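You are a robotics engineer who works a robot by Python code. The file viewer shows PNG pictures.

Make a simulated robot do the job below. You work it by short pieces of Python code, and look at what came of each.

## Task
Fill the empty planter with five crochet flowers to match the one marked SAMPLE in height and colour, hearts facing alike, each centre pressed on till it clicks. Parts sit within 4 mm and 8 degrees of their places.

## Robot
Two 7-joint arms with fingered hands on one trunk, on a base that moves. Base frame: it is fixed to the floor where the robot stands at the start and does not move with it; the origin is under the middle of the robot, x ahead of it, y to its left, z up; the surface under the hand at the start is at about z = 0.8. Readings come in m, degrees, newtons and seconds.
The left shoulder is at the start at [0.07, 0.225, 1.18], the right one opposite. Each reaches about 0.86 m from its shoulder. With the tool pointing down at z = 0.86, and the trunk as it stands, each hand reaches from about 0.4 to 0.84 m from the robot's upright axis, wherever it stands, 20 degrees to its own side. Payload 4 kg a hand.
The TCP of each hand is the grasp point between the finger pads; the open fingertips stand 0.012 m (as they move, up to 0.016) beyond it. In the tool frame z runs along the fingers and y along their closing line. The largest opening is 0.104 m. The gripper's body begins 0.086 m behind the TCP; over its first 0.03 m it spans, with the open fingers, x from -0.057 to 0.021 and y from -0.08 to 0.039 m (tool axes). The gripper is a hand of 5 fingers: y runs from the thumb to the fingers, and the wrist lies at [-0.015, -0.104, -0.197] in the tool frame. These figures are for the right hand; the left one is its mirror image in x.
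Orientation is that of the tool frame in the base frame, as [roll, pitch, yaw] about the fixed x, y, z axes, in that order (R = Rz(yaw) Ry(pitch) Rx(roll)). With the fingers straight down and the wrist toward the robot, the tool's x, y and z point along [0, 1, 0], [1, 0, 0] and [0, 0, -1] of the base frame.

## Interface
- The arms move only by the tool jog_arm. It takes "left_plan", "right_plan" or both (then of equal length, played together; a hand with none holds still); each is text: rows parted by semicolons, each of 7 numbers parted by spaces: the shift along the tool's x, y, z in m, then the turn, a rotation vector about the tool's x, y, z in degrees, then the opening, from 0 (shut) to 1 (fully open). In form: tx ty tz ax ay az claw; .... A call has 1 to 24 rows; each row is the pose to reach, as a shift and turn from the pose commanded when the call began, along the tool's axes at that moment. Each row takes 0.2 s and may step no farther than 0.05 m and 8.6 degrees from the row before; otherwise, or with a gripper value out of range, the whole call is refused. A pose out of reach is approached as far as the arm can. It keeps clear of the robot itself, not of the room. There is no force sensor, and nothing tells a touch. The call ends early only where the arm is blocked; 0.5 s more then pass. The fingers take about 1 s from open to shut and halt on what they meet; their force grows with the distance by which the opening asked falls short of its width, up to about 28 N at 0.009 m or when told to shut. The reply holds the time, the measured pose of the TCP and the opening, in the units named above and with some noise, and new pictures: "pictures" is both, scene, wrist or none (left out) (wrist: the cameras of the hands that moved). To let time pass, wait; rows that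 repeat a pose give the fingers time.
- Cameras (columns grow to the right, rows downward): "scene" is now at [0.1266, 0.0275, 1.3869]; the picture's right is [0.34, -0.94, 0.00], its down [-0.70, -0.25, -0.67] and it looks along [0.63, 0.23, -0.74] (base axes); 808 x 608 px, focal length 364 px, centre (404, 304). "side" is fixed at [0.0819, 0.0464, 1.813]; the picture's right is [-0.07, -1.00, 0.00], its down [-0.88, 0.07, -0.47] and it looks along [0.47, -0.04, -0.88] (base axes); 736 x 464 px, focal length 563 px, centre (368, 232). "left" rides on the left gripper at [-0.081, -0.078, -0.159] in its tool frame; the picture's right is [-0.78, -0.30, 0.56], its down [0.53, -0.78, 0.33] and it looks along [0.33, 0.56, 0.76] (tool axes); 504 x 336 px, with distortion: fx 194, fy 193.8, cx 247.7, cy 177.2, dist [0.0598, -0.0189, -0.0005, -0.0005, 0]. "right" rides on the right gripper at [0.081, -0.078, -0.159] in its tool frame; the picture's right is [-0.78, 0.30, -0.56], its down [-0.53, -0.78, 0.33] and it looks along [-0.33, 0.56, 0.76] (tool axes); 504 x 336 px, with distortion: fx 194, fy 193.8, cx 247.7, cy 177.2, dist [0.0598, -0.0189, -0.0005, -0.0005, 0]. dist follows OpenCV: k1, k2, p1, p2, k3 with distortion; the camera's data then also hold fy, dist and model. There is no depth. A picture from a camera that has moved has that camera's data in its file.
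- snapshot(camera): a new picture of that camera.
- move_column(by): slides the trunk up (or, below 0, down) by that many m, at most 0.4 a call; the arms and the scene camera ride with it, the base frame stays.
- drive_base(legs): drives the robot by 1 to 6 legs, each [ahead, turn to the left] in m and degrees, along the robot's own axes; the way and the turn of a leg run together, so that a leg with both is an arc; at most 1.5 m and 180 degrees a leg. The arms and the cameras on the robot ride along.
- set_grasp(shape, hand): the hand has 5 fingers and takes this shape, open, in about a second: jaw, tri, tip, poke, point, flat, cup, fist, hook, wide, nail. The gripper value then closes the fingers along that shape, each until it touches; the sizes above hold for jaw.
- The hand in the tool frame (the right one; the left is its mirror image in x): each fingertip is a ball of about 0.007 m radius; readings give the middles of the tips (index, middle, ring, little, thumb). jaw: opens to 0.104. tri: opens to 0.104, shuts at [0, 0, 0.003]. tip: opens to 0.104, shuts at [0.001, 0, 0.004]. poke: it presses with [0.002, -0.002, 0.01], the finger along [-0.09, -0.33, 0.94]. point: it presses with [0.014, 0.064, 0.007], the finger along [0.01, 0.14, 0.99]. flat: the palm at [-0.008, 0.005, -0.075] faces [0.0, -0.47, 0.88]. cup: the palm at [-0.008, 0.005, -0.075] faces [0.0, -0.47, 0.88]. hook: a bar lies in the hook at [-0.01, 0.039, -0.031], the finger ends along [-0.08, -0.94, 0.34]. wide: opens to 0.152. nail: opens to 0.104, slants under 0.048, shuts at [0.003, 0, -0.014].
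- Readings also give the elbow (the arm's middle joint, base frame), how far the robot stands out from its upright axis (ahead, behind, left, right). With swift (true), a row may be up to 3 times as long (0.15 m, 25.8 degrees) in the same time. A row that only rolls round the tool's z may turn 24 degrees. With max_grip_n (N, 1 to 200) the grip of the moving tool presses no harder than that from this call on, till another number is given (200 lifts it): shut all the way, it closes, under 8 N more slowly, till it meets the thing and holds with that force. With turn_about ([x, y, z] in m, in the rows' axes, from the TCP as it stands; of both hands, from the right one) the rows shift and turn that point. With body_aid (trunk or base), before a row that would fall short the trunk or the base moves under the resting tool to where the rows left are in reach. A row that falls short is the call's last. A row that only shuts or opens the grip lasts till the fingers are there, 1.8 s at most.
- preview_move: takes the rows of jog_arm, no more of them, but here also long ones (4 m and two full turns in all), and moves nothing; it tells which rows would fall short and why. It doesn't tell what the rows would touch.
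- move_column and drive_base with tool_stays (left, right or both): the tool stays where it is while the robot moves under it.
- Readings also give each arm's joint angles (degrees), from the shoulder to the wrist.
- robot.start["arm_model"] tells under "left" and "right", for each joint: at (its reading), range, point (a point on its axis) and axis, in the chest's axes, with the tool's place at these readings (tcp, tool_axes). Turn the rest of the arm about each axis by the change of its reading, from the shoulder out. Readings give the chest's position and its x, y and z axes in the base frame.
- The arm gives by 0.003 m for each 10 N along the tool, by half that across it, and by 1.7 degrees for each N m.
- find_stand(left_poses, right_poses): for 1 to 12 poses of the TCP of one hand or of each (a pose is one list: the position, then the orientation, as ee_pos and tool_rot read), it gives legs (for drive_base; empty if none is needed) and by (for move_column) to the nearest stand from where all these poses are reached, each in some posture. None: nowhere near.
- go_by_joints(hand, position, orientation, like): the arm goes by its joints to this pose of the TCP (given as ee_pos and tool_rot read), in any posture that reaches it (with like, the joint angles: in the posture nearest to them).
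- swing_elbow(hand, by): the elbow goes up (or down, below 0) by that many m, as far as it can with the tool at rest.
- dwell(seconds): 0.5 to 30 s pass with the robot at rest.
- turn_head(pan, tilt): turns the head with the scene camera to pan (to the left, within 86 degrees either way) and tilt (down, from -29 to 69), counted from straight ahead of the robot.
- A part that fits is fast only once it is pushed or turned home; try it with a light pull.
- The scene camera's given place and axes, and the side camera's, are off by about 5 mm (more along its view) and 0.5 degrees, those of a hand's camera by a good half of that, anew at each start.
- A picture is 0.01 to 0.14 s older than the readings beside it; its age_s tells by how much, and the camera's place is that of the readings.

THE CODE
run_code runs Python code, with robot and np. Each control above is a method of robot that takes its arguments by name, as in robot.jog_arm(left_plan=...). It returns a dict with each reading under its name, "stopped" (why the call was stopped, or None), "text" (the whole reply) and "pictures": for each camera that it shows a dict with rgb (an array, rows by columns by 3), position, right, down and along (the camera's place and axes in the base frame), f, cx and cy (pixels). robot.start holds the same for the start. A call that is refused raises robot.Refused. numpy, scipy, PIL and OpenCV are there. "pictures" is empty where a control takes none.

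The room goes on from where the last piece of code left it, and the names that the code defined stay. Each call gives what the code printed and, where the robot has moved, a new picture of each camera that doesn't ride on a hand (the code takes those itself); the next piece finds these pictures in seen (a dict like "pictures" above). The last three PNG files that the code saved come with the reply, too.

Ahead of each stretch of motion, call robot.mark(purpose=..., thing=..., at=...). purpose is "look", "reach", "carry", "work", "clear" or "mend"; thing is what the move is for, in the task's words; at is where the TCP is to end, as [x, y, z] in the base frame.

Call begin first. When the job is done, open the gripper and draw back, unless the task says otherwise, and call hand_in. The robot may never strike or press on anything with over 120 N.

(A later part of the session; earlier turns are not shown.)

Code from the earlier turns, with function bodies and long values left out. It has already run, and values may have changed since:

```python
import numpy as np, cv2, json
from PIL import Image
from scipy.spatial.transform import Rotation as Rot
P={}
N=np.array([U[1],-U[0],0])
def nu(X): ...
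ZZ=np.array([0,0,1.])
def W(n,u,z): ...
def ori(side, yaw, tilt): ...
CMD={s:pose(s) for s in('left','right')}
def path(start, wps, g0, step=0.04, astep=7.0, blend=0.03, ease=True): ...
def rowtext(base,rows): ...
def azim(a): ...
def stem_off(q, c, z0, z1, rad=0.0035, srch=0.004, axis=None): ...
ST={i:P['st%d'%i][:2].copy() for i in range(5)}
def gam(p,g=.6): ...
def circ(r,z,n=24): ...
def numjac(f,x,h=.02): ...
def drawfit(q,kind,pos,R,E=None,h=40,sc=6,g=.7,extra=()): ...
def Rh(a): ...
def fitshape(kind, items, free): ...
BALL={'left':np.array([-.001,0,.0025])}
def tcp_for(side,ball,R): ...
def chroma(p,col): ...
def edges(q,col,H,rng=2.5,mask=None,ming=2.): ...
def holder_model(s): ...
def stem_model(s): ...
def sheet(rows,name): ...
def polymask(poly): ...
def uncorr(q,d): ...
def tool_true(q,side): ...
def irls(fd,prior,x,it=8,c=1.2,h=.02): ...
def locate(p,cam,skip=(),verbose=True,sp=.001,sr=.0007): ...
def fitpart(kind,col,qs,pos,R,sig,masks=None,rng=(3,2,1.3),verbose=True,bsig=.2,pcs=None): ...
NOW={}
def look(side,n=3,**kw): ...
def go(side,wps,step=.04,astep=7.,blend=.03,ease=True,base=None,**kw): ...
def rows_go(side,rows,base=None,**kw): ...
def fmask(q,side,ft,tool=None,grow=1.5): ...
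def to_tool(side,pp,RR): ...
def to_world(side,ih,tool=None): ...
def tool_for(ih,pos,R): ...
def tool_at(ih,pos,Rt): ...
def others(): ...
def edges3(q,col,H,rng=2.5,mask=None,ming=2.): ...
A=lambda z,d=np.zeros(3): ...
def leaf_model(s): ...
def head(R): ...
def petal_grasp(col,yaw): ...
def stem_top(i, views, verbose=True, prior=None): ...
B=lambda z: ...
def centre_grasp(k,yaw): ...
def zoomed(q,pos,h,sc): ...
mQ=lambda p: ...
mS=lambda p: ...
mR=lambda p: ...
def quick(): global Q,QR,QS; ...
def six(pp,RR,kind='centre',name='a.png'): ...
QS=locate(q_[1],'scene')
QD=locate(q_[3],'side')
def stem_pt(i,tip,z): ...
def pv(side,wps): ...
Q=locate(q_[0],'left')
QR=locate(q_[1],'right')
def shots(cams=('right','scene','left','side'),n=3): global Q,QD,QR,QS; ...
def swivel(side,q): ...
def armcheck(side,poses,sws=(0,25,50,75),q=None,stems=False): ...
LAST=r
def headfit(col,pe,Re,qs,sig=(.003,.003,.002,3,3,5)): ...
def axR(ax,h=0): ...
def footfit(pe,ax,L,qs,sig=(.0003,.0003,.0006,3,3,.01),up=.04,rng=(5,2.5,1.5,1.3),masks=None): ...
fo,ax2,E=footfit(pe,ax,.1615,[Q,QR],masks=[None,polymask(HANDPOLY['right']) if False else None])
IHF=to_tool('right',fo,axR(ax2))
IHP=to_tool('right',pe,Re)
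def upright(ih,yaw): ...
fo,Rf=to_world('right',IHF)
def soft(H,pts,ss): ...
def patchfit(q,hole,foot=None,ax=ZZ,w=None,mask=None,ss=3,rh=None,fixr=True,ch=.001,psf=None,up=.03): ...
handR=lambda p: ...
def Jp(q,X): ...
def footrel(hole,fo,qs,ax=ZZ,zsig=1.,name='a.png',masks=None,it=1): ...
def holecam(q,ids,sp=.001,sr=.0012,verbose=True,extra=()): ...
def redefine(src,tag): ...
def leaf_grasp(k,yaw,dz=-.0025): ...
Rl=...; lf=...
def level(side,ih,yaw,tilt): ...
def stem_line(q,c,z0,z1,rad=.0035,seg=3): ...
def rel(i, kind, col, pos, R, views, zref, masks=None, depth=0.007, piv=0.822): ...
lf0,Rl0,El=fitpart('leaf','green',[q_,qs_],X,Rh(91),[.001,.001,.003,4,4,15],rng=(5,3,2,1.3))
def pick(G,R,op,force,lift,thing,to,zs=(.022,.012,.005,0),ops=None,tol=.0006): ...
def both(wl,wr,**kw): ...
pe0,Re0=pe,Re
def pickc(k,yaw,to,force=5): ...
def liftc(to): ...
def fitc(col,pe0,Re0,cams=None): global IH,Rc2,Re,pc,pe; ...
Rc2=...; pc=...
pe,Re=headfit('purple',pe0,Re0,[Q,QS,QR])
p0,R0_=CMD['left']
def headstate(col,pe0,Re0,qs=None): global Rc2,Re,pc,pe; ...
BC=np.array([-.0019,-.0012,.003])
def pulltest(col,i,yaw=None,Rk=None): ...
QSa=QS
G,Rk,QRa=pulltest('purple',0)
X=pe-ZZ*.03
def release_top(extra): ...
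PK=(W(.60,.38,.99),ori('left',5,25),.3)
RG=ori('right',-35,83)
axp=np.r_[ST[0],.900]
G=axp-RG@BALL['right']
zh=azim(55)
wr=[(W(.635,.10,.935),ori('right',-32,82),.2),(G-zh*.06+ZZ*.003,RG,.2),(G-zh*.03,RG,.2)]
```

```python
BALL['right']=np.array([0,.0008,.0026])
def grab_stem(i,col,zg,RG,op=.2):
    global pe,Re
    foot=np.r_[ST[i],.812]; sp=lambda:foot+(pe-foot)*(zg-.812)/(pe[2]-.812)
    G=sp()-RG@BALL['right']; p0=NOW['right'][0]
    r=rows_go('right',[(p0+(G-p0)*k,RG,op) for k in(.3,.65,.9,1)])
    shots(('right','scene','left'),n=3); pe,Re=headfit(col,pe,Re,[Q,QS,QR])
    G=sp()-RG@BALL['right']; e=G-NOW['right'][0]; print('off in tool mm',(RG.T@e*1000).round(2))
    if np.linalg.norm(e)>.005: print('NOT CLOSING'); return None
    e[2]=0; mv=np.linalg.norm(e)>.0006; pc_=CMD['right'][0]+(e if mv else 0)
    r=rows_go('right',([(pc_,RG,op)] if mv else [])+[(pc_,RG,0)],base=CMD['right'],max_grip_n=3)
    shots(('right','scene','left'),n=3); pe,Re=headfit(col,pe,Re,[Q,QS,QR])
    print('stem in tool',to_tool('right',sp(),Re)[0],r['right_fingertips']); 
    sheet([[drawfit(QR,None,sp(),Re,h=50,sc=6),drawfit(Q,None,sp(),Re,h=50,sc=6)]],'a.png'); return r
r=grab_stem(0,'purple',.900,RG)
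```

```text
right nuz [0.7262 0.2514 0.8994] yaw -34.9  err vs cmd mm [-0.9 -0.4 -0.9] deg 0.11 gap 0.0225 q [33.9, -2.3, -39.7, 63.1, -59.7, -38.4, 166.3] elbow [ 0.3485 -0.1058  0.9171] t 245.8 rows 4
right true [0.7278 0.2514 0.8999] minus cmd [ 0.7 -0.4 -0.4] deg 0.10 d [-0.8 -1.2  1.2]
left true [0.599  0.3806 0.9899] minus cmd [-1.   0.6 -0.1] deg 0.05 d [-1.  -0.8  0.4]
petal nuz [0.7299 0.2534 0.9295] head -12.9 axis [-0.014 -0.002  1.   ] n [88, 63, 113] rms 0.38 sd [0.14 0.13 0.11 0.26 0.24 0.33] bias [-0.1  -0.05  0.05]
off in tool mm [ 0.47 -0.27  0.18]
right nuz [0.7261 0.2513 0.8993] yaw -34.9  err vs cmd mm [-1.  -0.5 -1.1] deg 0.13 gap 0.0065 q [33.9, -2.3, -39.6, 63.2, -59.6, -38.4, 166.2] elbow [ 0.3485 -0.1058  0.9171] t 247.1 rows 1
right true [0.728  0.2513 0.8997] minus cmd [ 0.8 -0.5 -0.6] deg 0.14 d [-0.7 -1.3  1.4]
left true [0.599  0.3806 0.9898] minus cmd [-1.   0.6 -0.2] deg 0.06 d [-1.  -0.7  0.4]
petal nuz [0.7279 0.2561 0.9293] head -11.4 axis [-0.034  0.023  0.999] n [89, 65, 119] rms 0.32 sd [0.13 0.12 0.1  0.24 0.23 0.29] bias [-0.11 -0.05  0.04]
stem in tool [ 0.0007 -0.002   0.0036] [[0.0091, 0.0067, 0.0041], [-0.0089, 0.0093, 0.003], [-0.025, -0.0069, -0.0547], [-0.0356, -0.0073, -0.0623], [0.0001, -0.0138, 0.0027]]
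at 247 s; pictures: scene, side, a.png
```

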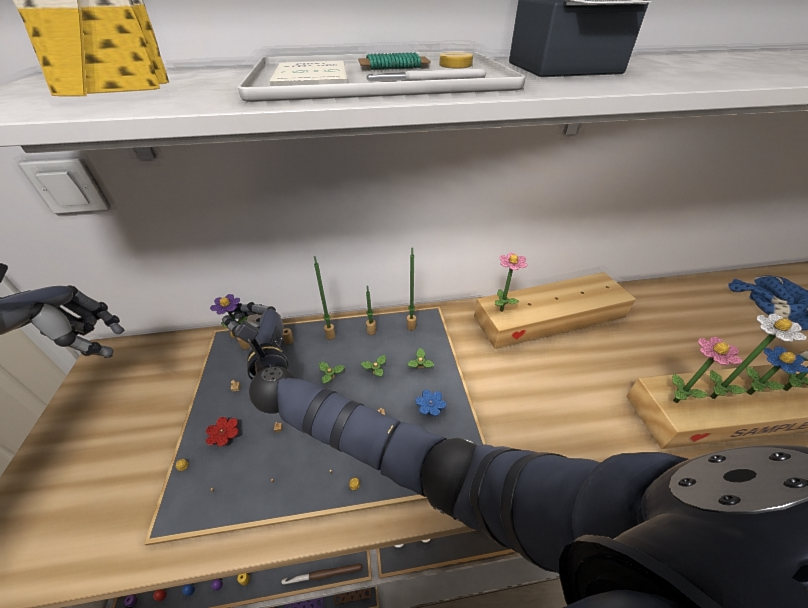

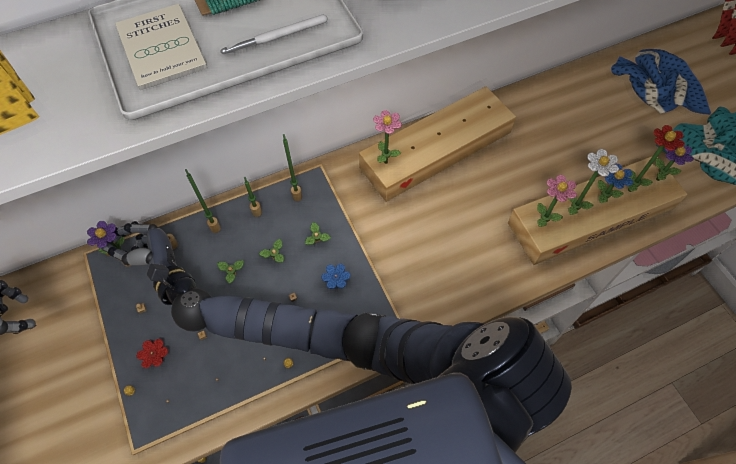

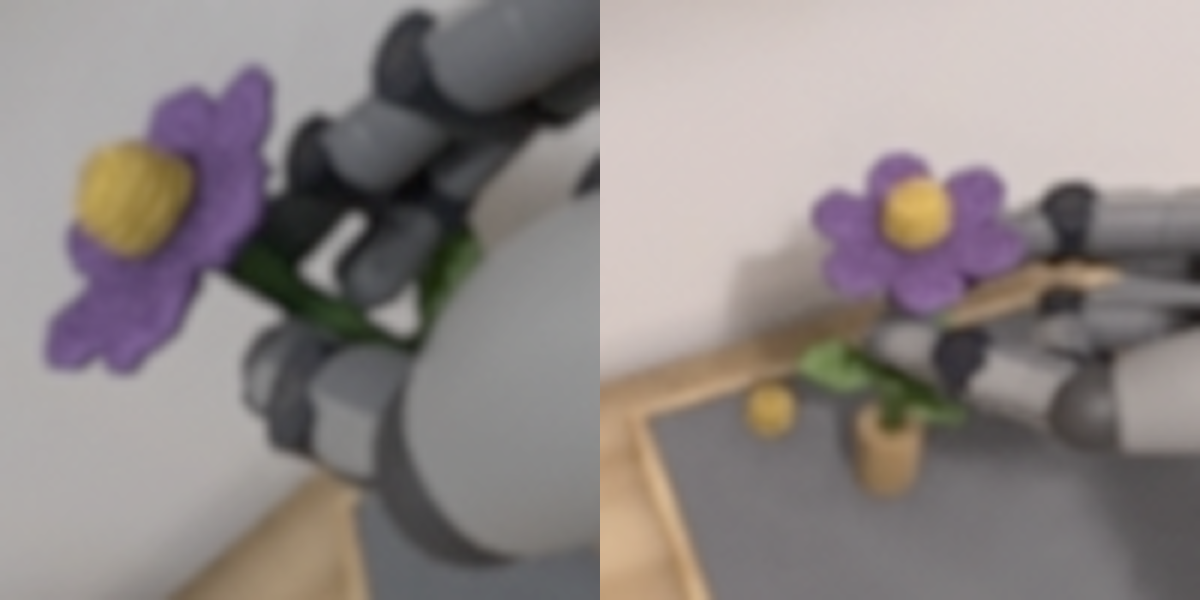

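```python
p0=CMD['right'][0]+RG[:,1]*.0025
r=rows_go('right',[(p0,RG,0),(p0,RG,0)],base=CMD['right'])
shots(('right','scene','left'),n=3); pe,Re=headfit('purple',pe,Re,[Q,QS,QR])
foot=np.r_[ST[0],.812]; sp_=foot+(pe-foot)*(.9-.812)/(pe[2]-.812)
print('stem in tool',to_tool('right',sp_,Re)[0],r['right_fingertips']); 
sheet([[drawfit(QR,None,sp_,Re,h=50,sc=6),drawfit(Q,None,sp_,Re,h=50,sc=6)]],'a.png')
```

```text
right nuz [0.7293 0.252  0.8999] yaw -35.0  err vs cmd mm [ 0.1  1.6 -0.4] deg 0.18 gap 0.0052 q [34.1, -2.2, -39.5, 63.0, -59.5, -38.2, 166.3] elbow [ 0.3491 -0.1027  0.9227] t 247.8 rows 2
right true [0.7298 0.2506 0.9001] minus cmd [ 0.6  0.2 -0.2] deg 0.11 d [ 0.4 -1.4  0. ]
left true [0.599  0.3804 0.9894] minus cmd [-1.   0.4 -0.6] deg 0.07 d [-0.7 -0.6  0.8]
petal nuz [0.7298 0.2545 0.9299] head -11.4 axis [-0.013  0.007  1.   ] n [86, 66, 117] rms 0.27 sd [0.13 0.12 0.1  0.24 0.23 0.31] bias [-0.13 -0.09  0.02]
stem in tool [ 0.0002 -0.0021  0.003 ] [[0.0091, 0.0067, 0.0041], [-0.0084, 0.0081, 0.0042], [-0.0255, -0.0056, -0.0598], [-0.0371, -0.0064, -0.0665], [-0.0006, -0.0131, 0.0032]]
at 248 s; pictures: scene, side, a.png
```

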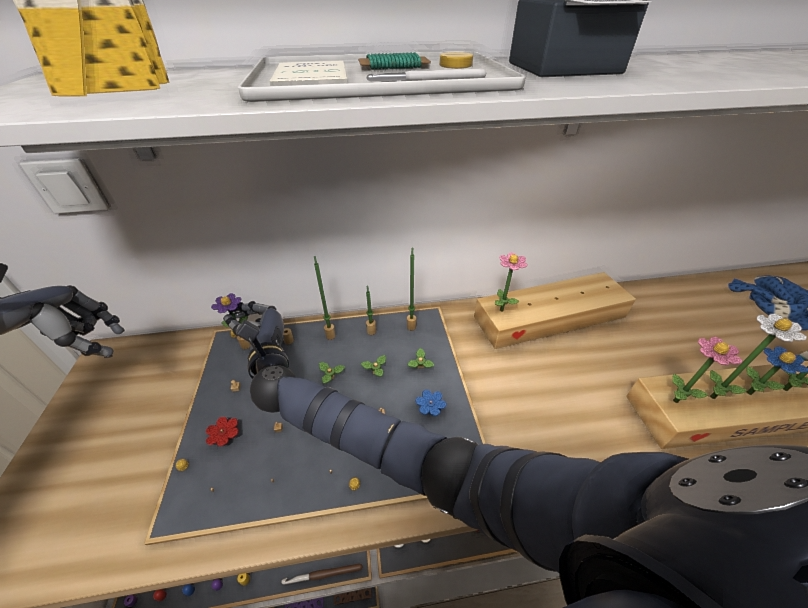

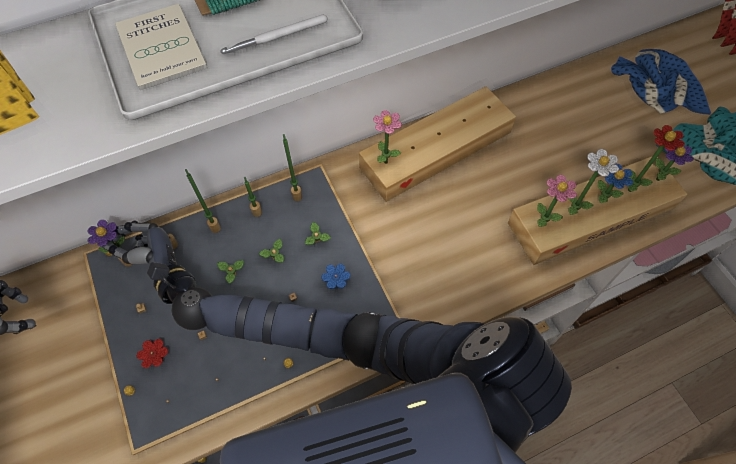

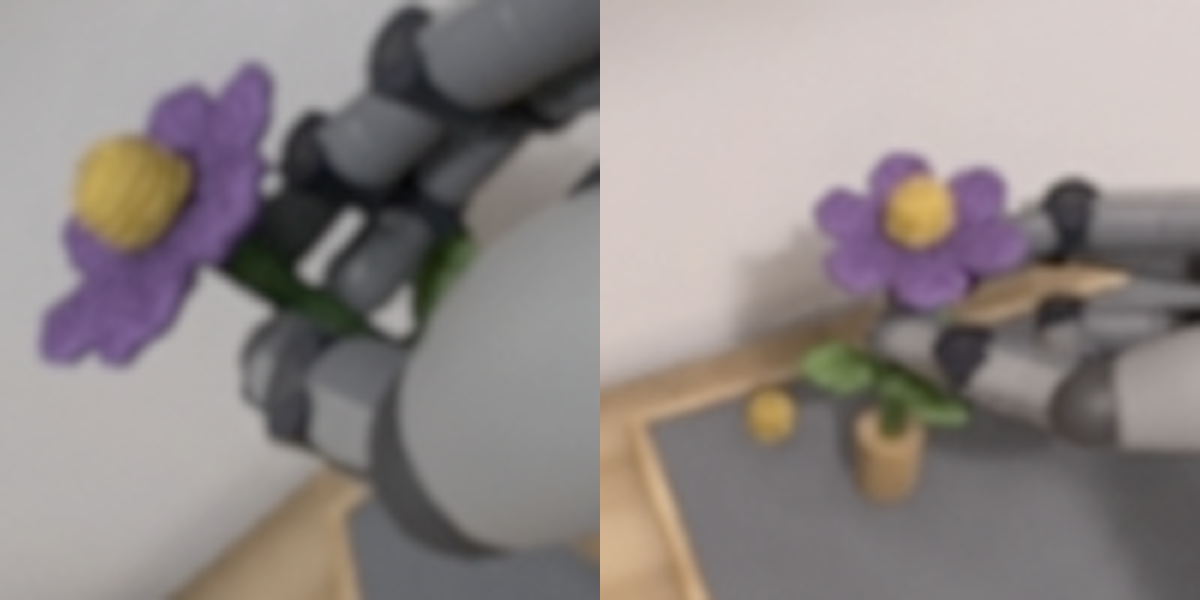

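```python
def lift_flower(i,col,hole,L):
    global pe,Re,IHF,IHP,fo,ax2,lf,Rl
    foot=np.r_[ST[i],.812]; ax=(pe-foot)/np.linalg.norm(pe-foot); p0,Rk=CMD['right']
    robot.mark(purpose='carry',thing='%s flower'%col,at=(hole+ZZ*(NOW['right'][0][2]-.8085-.031)).tolist())
    T1=p0+ax*.032; T2=T1+ZZ*.025-N*.004
    r=rows_go('right',[(p0+ax*.005,Rk,0),(p0+ax*.017,Rk,0),(T1,Rk,0),(T1+ZZ*.016-N*.001,Rk,0),(T2,Rk,0)],base=CMD['right'])
    shots(n=4); pe,Re=headfit(col,pe+(T2-p0),Re,[Q,QS,QR],sig=(.004,.004,.002,4,4,5))
    print('petal in tool',to_tool('right',pe,Re)[0], r['right_fingertips'])
    fo,ax2,E=footfit(pe,Re[:,2],L,[Q,QR],rng=(7,4,2.5,1.5,1.3))
    cc=[fo+circ(.00365,0)@axR(ax2).T,np.array([fo,pe])]
    sheet([[drawfit(QR,None,fo,Re,E=E[1],h=25,sc=12,extra=cc),drawfit(Q,None,fo,Re,E=E[0],h=25,sc=12,extra=cc)]],'a.png')
    IHF=to_tool('right',fo,axR(ax2)); IHP=to_tool('right',pe,Re); print('foot in tool',IHF[0],'axis',IHF[1][:,2])
lift_flower(0,'purple',P['h4'],.1225)
lf,Rl,El=fitpart('leaf','green',[Q,QS],fo+ax2*.066,axR(ax2,75),[.0006,.0006,.002,3,3,20],rng=(5,3,2,1.3))
```

```text
right nuz [0.7249 0.2505 0.9555] yaw -35.1  err vs cmd mm [-0.3 -0.1 -1.9] deg 0.21 gap 0.0054 q [35.2, -1.1, -38.8, 72.8, -48.1, -43.2, 152.8] elbow [ 0.3566 -0.1072  0.9233] t 249.3 rows 5
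right true [0.726  0.2506 0.9565] minus cmd [ 0.8 -0.1 -0.8] deg 0.19 d [-1.1 -1.2  0.5]
left true [0.599  0.3806 0.9895] minus cmd [-1.   0.6 -0.5] deg 0.04 d [-0.9 -0.5  0.7]
petal nuz [0.7257 0.2542 0.986 ] head -13.1 axis [-0.027  0.004  1.   ] n [102, 69, 112] rms 0.29 sd [0.12 0.1  0.09 0.22 0.22 0.28] bias [-0.03 -0.01  0.11]
petal in tool [ 0.0296 -0.0025 -0.0008] [[0.0077, 0.0071, 0.0039], [-0.0083, 0.0075, 0.003], [-0.0255, -0.0056, -0.0598], [-0.0371, -0.0064, -0.0665], [-0.0006, -0.0131, 0.0032]]
foot [0.7207 0.2581 0.8638] axis [ 0.0404 -0.0323  0.9987] top shift [-0.03 -0.03  0.18] n [27, 24]
foot in tool [-0.0917 -0.0084  0.0144] axis [ 0.991   0.0485 -0.1247]
leaf nuz [0.7242 0.2554 0.9327] head 69.6 axis [ 0.026 -0.011  1.   ] n [47, 14] rms 0.38 sd [0.51 0.25 0.59 1.47 1.64 1.3 ] bias [ 0.29 -0.16]
at 249 s; pictures: scene, side, a.png
```

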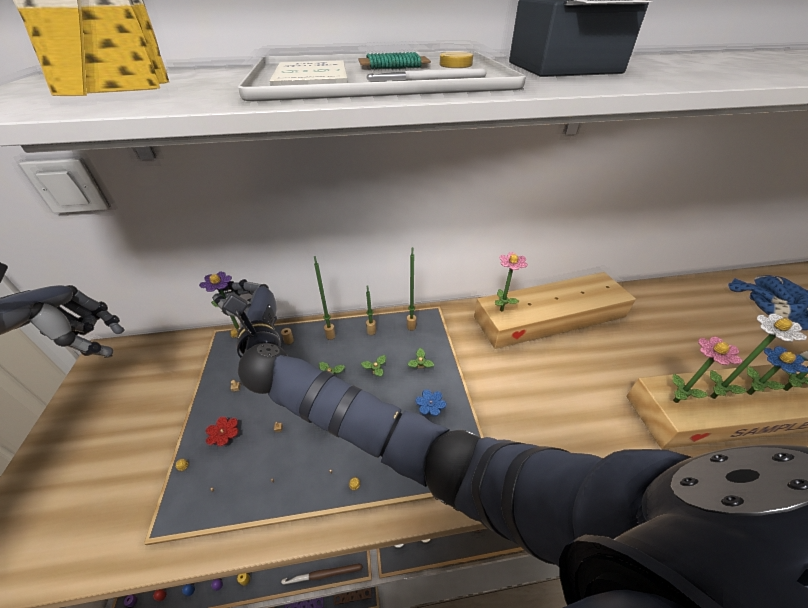

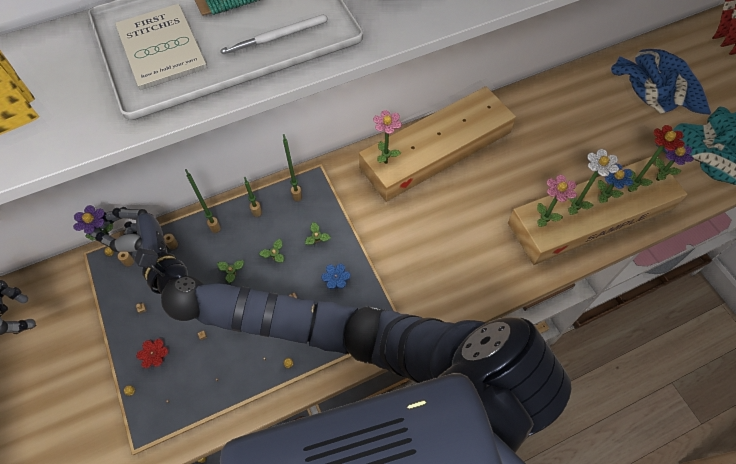

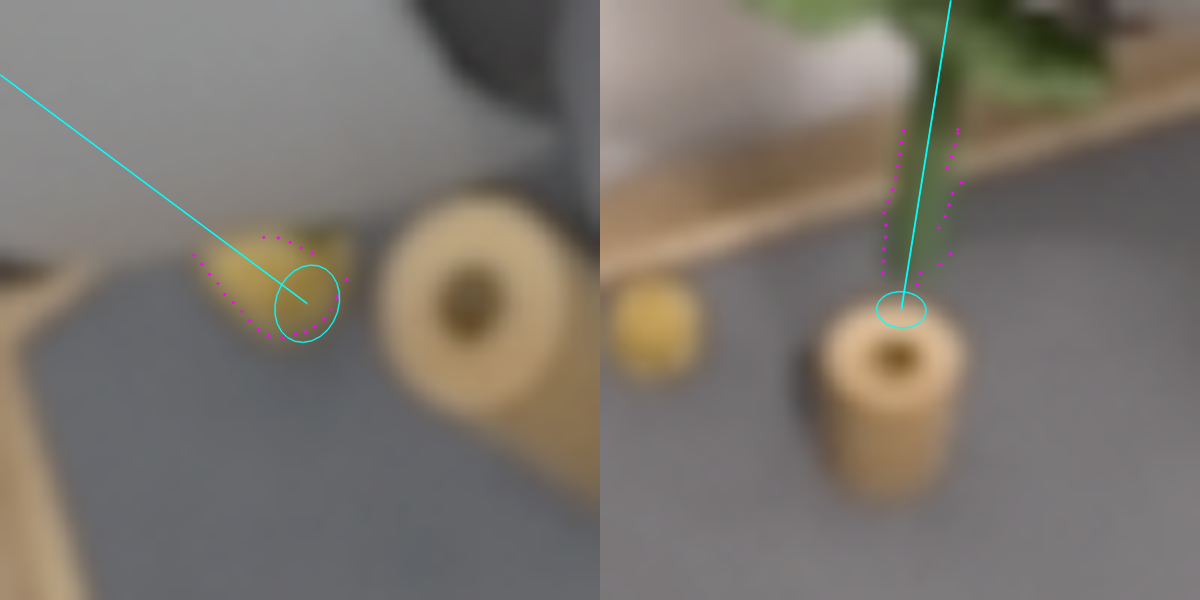

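```python
fo,ax2,E=footfit(pe,Re[:,2],.1222,[Q],sig=(.0003,.0003,.0003,3,3,.01),rng=(5,3,2,1.3))
cc=[fo+circ(.00365,0)@axR(ax2).T,np.array([fo,pe])]
sheet([[drawfit(QR,None,fo,Re,h=15,sc=20,g=.5),drawfit(Q,None,fo,Re,h=15,sc=20)],[drawfit(QR,None,fo,Re,h=15,sc=20,extra=cc),drawfit(Q,None,fo,Re,E=E[0],h=15,sc=20,extra=cc)],[drawfit(QS,None,fo,Re,h=15,sc=20,extra=cc),drawfit(QD,None,fo,Re,h=15,sc=20,extra=cc)]],'a.png')
IHF=to_tool('right',fo,axR(ax2)); print(IHF[0],IHF[1][:,2])
```

```text
foot [0.729  0.2535 0.8638] axis [-0.0272  0.0056  0.9996] top shift [-0.   -0.01  0.  ] n [25]
[-0.0915  0.001   0.0154] [ 0.9908 -0.0286 -0.1326]
at 249 s; pictures: a.png
```

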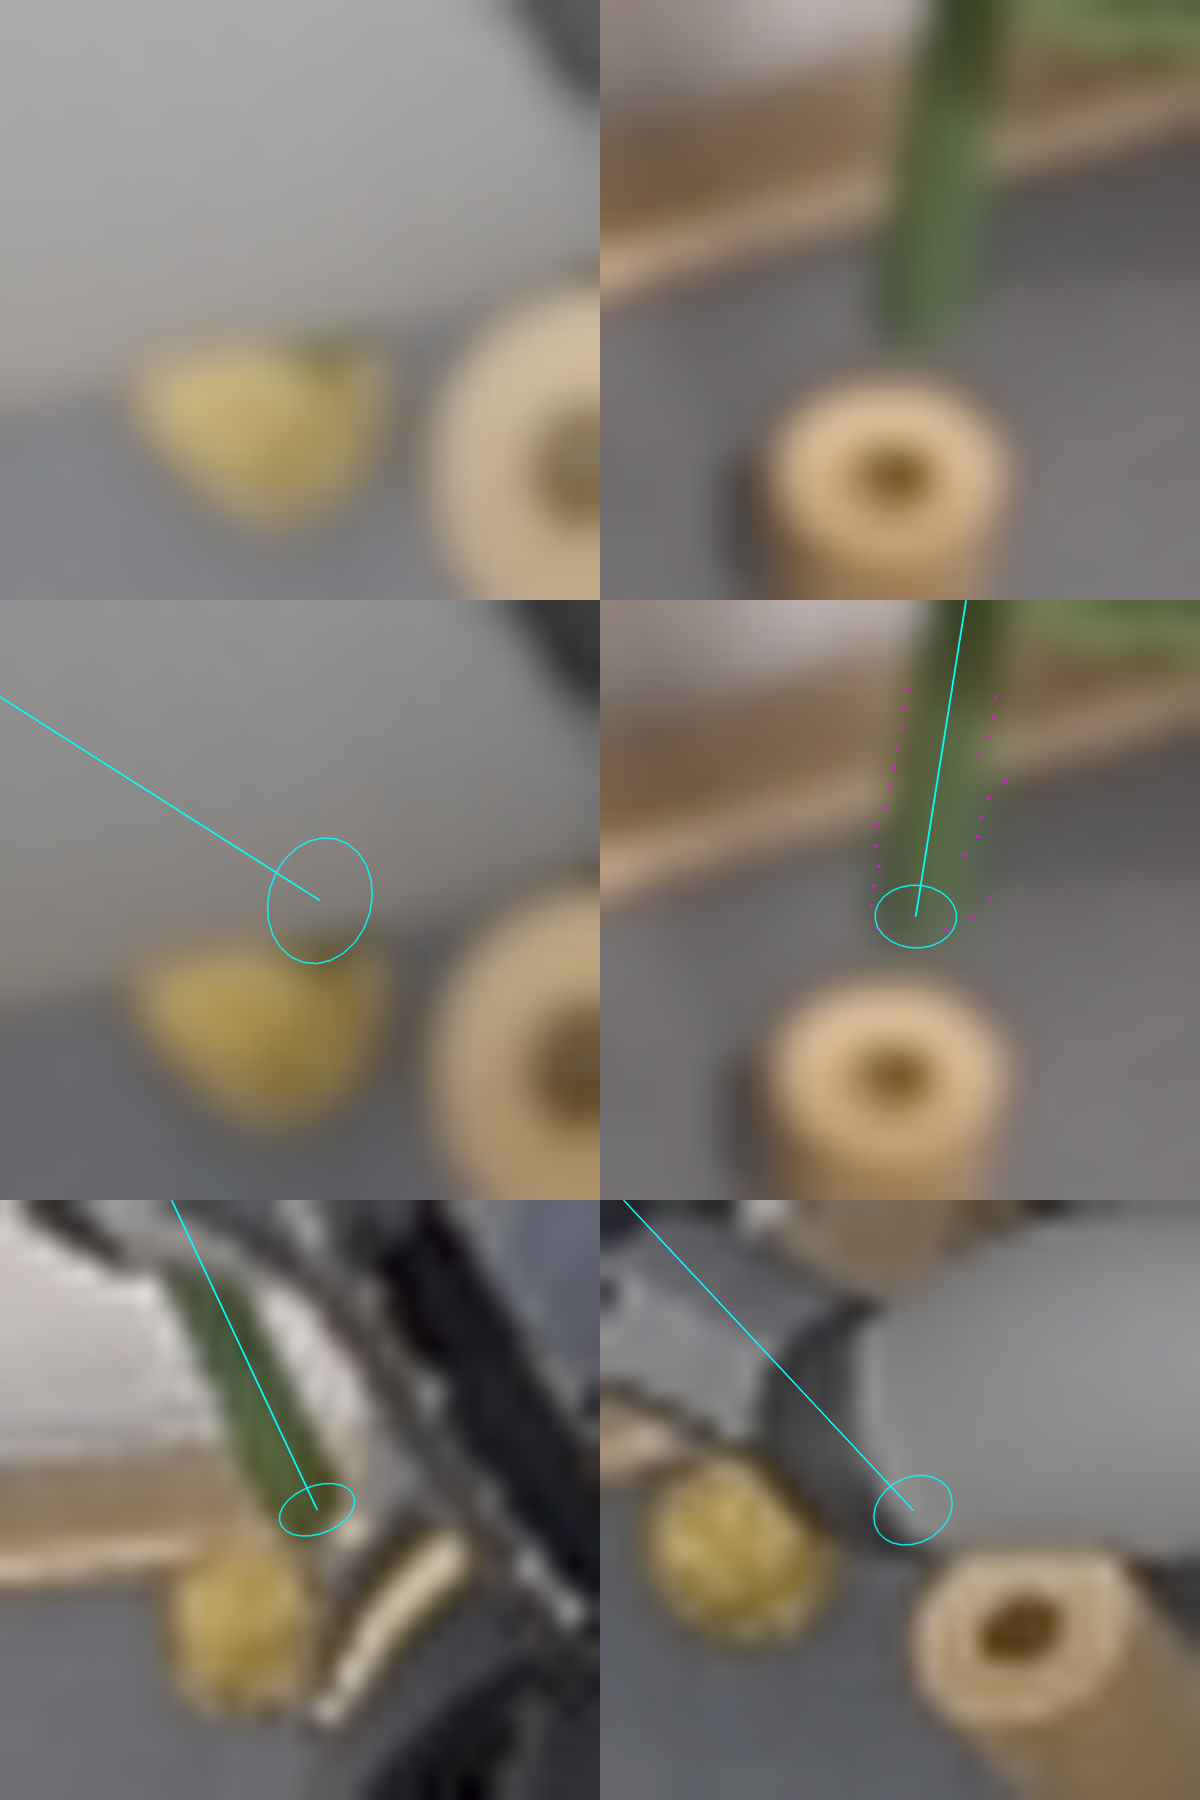

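```python
fo,ax2,E=footfit(pe,ax2,.1222,[Q,QS],sig=(.0003,.0003,.0003,3,3,.01),rng=(2.5,2,1.3),up=.035)
for q,zz in((Q,(.868,.885)),(QS,(.872,.895))):
    o=stem_off(q,fo+ax2*(np.mean(zz)-fo[2]),*zz); print(q['cam'],o[:2])
IHF=to_tool('right',fo,axR(ax2)); print(IHF[0],IHF[1][:,2]); QRlift=QR
def upright(ih,yaw,tilt=83):
    R=ori('right',yaw,tilt); a=R@ih[1][:,2]; r_=np.cross(a,ZZ); s=np.linalg.norm(r_); return Rot.from_rotvec(r_/max(s,1e-9)*np.arcsin(s)).as_matrix()@R
RP=upright(IHF,-104); HV=P['h4']+ZZ*.010-RP@IHF[0]; print(nu(HV))
wps=[(W(.66,.19,.965),RG,0),(W(.625,.03,.975),ori('right',-45,83),0),(W(.615,-.2,.98),ori('right',-72,83),0),(W(.615,-.35,.98),ori('right',-95,83),0),(W(.67,-.49,.975),RP,0),(HV,RP,0)]
print(pv('right',wps+[(HV-ZZ*.042,RP,0)]))
armcheck('right',[(w[0],w[1]) for w in wps]+[(HV-ZZ*.042,RP)],sws=(10,30,50,65))
print(swivel('right',np.array(LAST['right_joint angles'])))
print(robot.preview_move(right_plan=rowtext(NOW['right'],wps))['text'][:1500])
```

```text
foot [0.7282 0.254  0.8638] axis [-0.0203  0.002   0.9998] top shift [-0.   -0.01 -0.  ] n [22, 27]
left (np.float64(-0.0025439195519411516), np.float64(0.004359255079076478))
scene (np.float64(2.1703853860443809e-07), np.float64(0.007247238123199136))
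[-0.0916  0.0001  0.0153] [ 0.9911 -0.0209 -0.1316]
[ 0.7346 -0.5702  0.962 ]
every row is in reach
[0.66  0.19  0.965] sw10 q2 0 q7 135 bench 0.036 sample 0.321 | sw30 q2 12 q7 150 bench 0.038 sample 0.258 | sw50 q2 20 q7 164 bench 0.064 sample 0.220 | sw65 q2 24 q7 174 bench 0.094 sample 0.210
[0.625 0.03  0.975] sw10 q2 9 q7 130 bench 0.061 sample 0.289 | sw30 q2 24 q7 146 bench 0.050 sample 0.199 | sw50 q2 37 q7 161 bench 0.079 sample 0.127 | sw65 q2 44 q7 172 bench 0.101 sample 0.095
[ 0.615 -0.2    0.98 ] sw10 q2 6 q7 131 bench 0.090 sample 0.267 | sw30 q2 24 q7 147 bench 0.095 sample 0.227 | sw50 q2 139 q7 521 bench 0.102 sample 0.166 | sw65 q2 54 q7 171 bench 0.108 sample 0.116
[ 0.615 -0.35   0.98 ] sw10 q2 4 q7 135 bench 0.078 sample 0.203 | sw30 q2 159 q7 -32 bench 0.090 sample 0.190 | sw50 q2 38 q7 167 bench 0.102 sample 0.157 | sw65 q2 129 q7 -8 bench 0.107 sample 0.126
[ 0.67  -0.49   0.975] sw10 q2 167 q7 -49 bench 0.050 sample 0.102 | sw30 q2 154 q7 -33 bench 0.072 sample 0.090 | sw50 q2 42 q7 166 bench 0.090 sample 0.071 | sw65 q2 51 q7 172 bench 0.108 sample 0.055
[ 0.7346 -0.5702  0.962 ] sw10 q2 23 q7 -46 bench 0.046 sample 0.055 | sw30 q2 34 q7 150 bench 0.060 sample 0.034 | sw50 q2 46 q7 164 bench 0.085 sample 0.013 | sw65 q2 55 q7 175 bench 0.095 sample -0.000
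[ 0.7346 -0.5702  0.92  ] sw10 q2 22 q7 -37 bench 0.028 sample 0.055 | sw30 q2 32 q7 158 bench 0.040 sample 0.037 | sw50 q2 43 q7 171 bench 0.053 sample 0.017 | sw65 q2 128 q7 361 bench 0.053 sample 0.005
22.416863178084416
every row is in reach
right fingertips at the last pose, as now bent (base frame): [[0.895, -0.281, 0.969], [0.892, -0.282, 0.954], [0.826, -0.276, 0.945], [0.818, -0.275, 0.934], [0.89, -0.261, 0.962]]
at 249 s; pictures: scene, side
```

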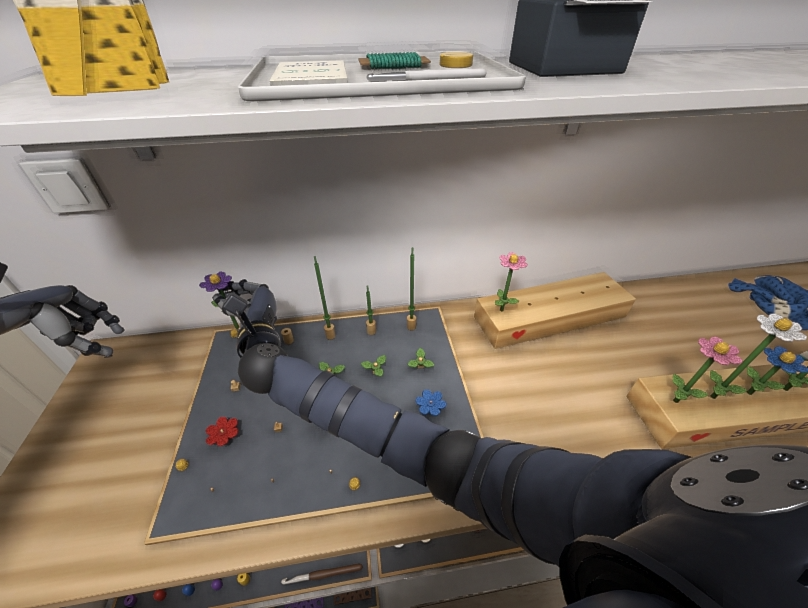

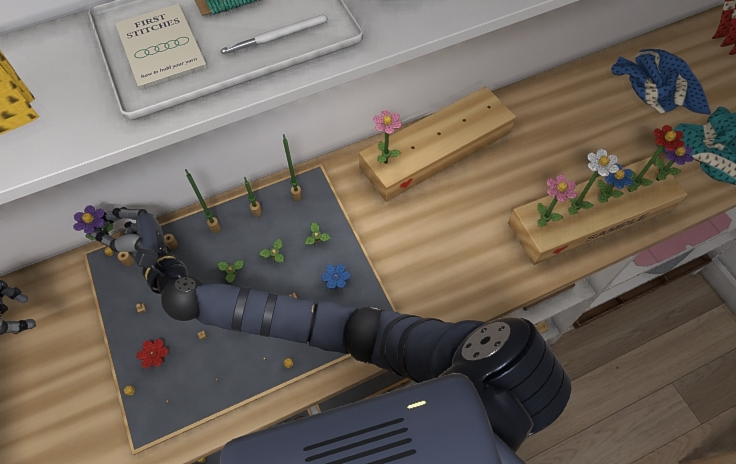

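```python
r=go('right',wps[:5],step=.04,blend=.06)
sw=swivel('right',np.array(r['right_joint angles'])); print('swivel',sw,r['right_fingertips'])
if sw<36: r=go('right',wps[5:],step=.03)
shots(n=4)
fo,Rf=to_world('right',IHF)
cc=[fo+circ(.0035,0)]+[P['h%d'%i]+circ(.004,0) for i in range(5)]
Image.fromarray(cv2.resize(gam(QR,.7)['rgb'],None,fx=2,fy=2,interpolation=cv2.INTER_CUBIC)).save('b.png')
sheet([[drawfit(QR,None,fo,Re,h=15,sc=20),drawfit(QR,None,fo,Re,h=15,sc=20,extra=cc)],[drawfit(QS,None,fo,Re,h=20,sc=15,extra=cc),drawfit(QD,None,fo,Re,h=20,sc=15,extra=cc)]],'a.png')
```

```text
right nuz [ 0.6697 -0.4903  0.9743] yaw -104.0  err vs cmd mm [-0.3 -0.3 -0.7] deg 0.32 gap 0.0056 q [-9.4, 31.4, 24.9, 106.7, -38.5, -63.2, 152.8] elbow [ 0.2037 -0.373   0.9094] t 254.2 rows 22
swivel 37.43544267909571 [[0.0077, 0.0071, 0.0039], [-0.0083, 0.0075, 0.003], [-0.026, -0.0058, -0.0617], [-0.0371, -0.0064, -0.0665], [-0.0006, -0.0131, 0.0032]]
no landmarks
right true [ 0.6697 -0.4903  0.9743] minus cmd [-0.3 -0.3 -0.7] deg 0.32 d [0. 0. 0.]
left true [0.5991 0.3806 0.9891] minus cmd [-0.9  0.6 -0.9] deg 0.06 d [-0.8 -0.4  1. ]
at 254 s; pictures: scene, side, b.png, a.png
```

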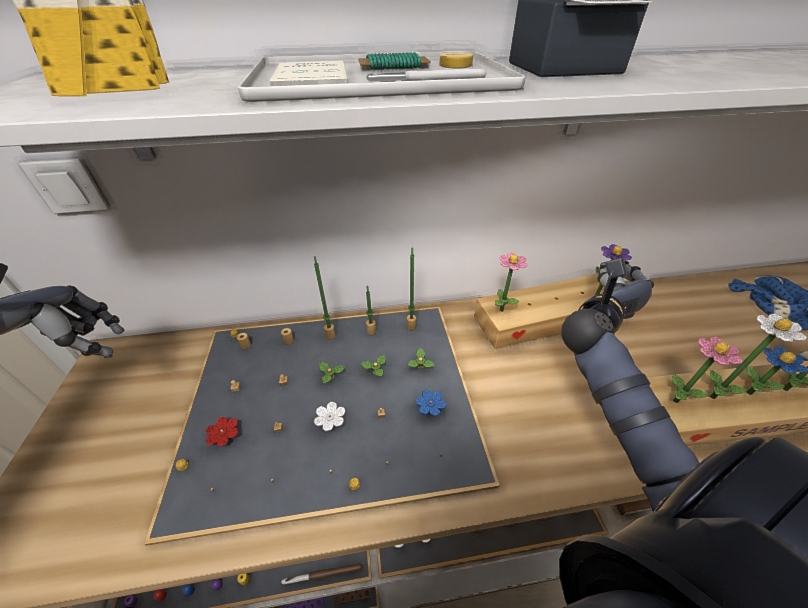

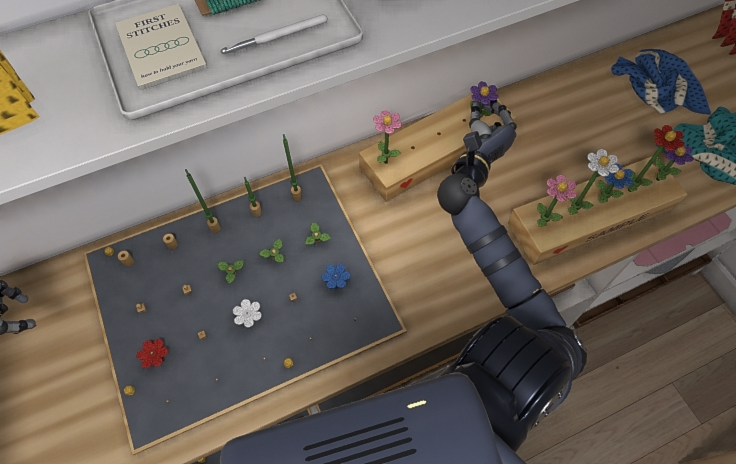

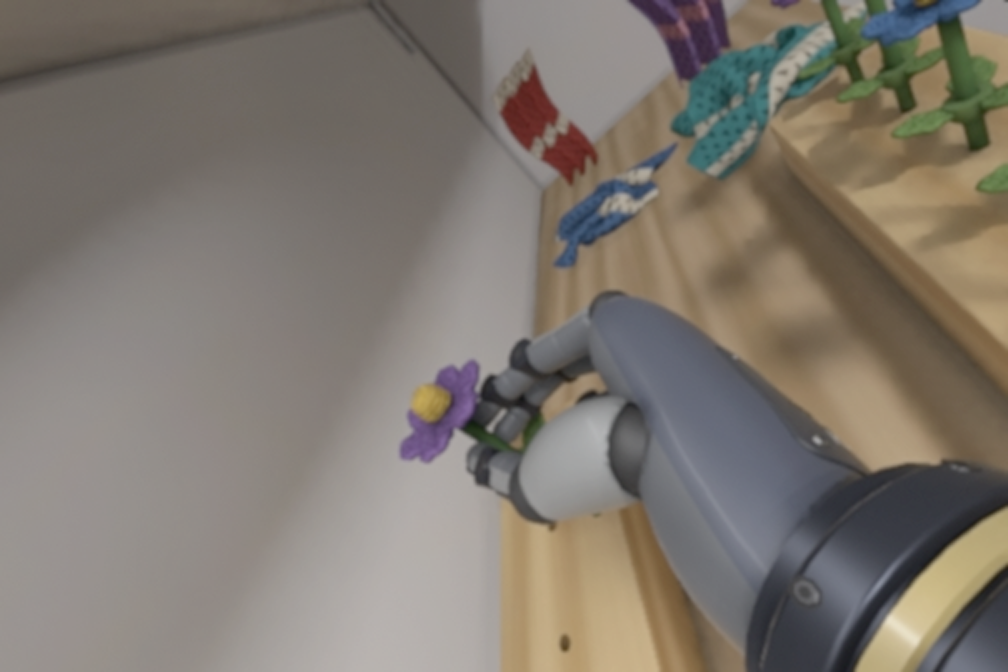

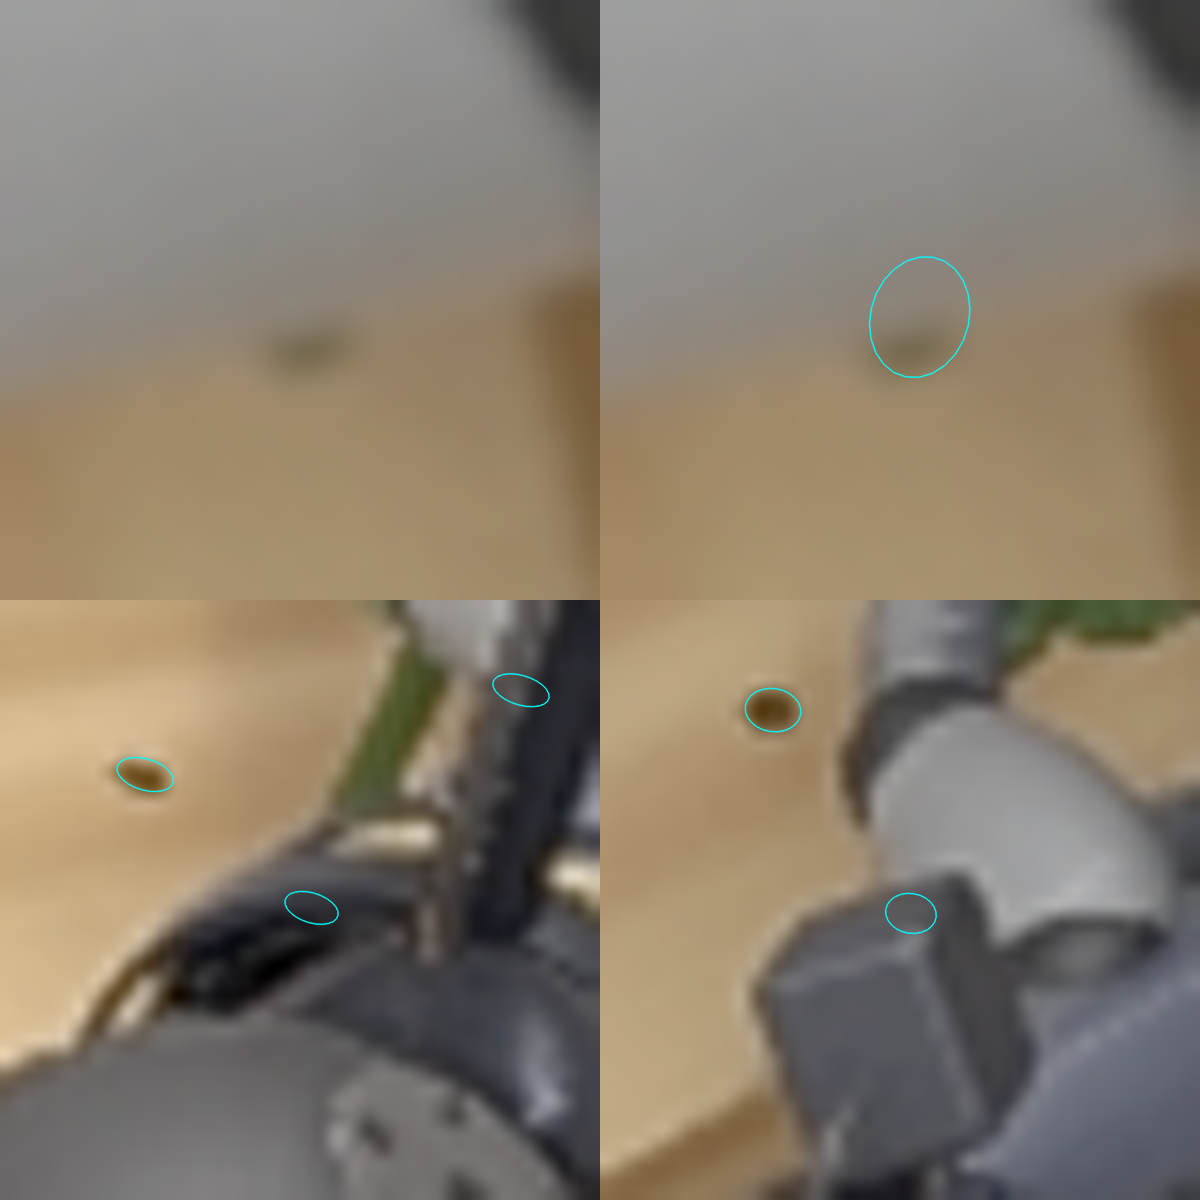

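```python
QRmid=QR; QSmid=QS; NOWmid=NOW['right']
HV=P['h4']+ZZ*.012-RP@IHF[0]
r=go('right',[(HV,RP,0)],step=.03)
print('swivel',swivel('right',np.array(r['right_joint angles'])))
shots(('right','scene','side'),n=5)
fo,Rf=to_world('right',IHF)
cc=[fo+circ(.0035,0)]+[P['h%d'%i]+circ(.004,0) for i in range(5)]
Image.fromarray(cv2.resize(gam(QR,.7)['rgb'],None,fx=2,fy=2,interpolation=cv2.INTER_CUBIC)).save('b.png')
sheet([[drawfit(QR,None,fo,Re,h=15,sc=20),drawfit(QR,None,fo,Re,h=15,sc=20,extra=cc)],[drawfit(QS,None,fo,Re,h=30,sc=10,extra=cc),drawfit(QD,None,fo,Re,h=30,sc=10,extra=cc)]],'a.png')
```

```text
right nuz [ 0.7351 -0.5691  0.9638] yaw -103.9  err vs cmd mm [ 0.5  1.  -0.2] deg 0.19 gap 0.0056 q [3.5, 34.9, 28.8, 83.9, -37.9, -47.3, 150.4] elbow [ 0.2698 -0.3658  0.9198] t 255.6 rows 5
swivel 31.078580064056545
no landmarks
right true [ 0.7351 -0.5691  0.9638] minus cmd [ 0.5  1.  -0.2] deg 0.19 d [0. 0. 0.]
at 256 s; pictures: scene, side, b.png, a.png
```

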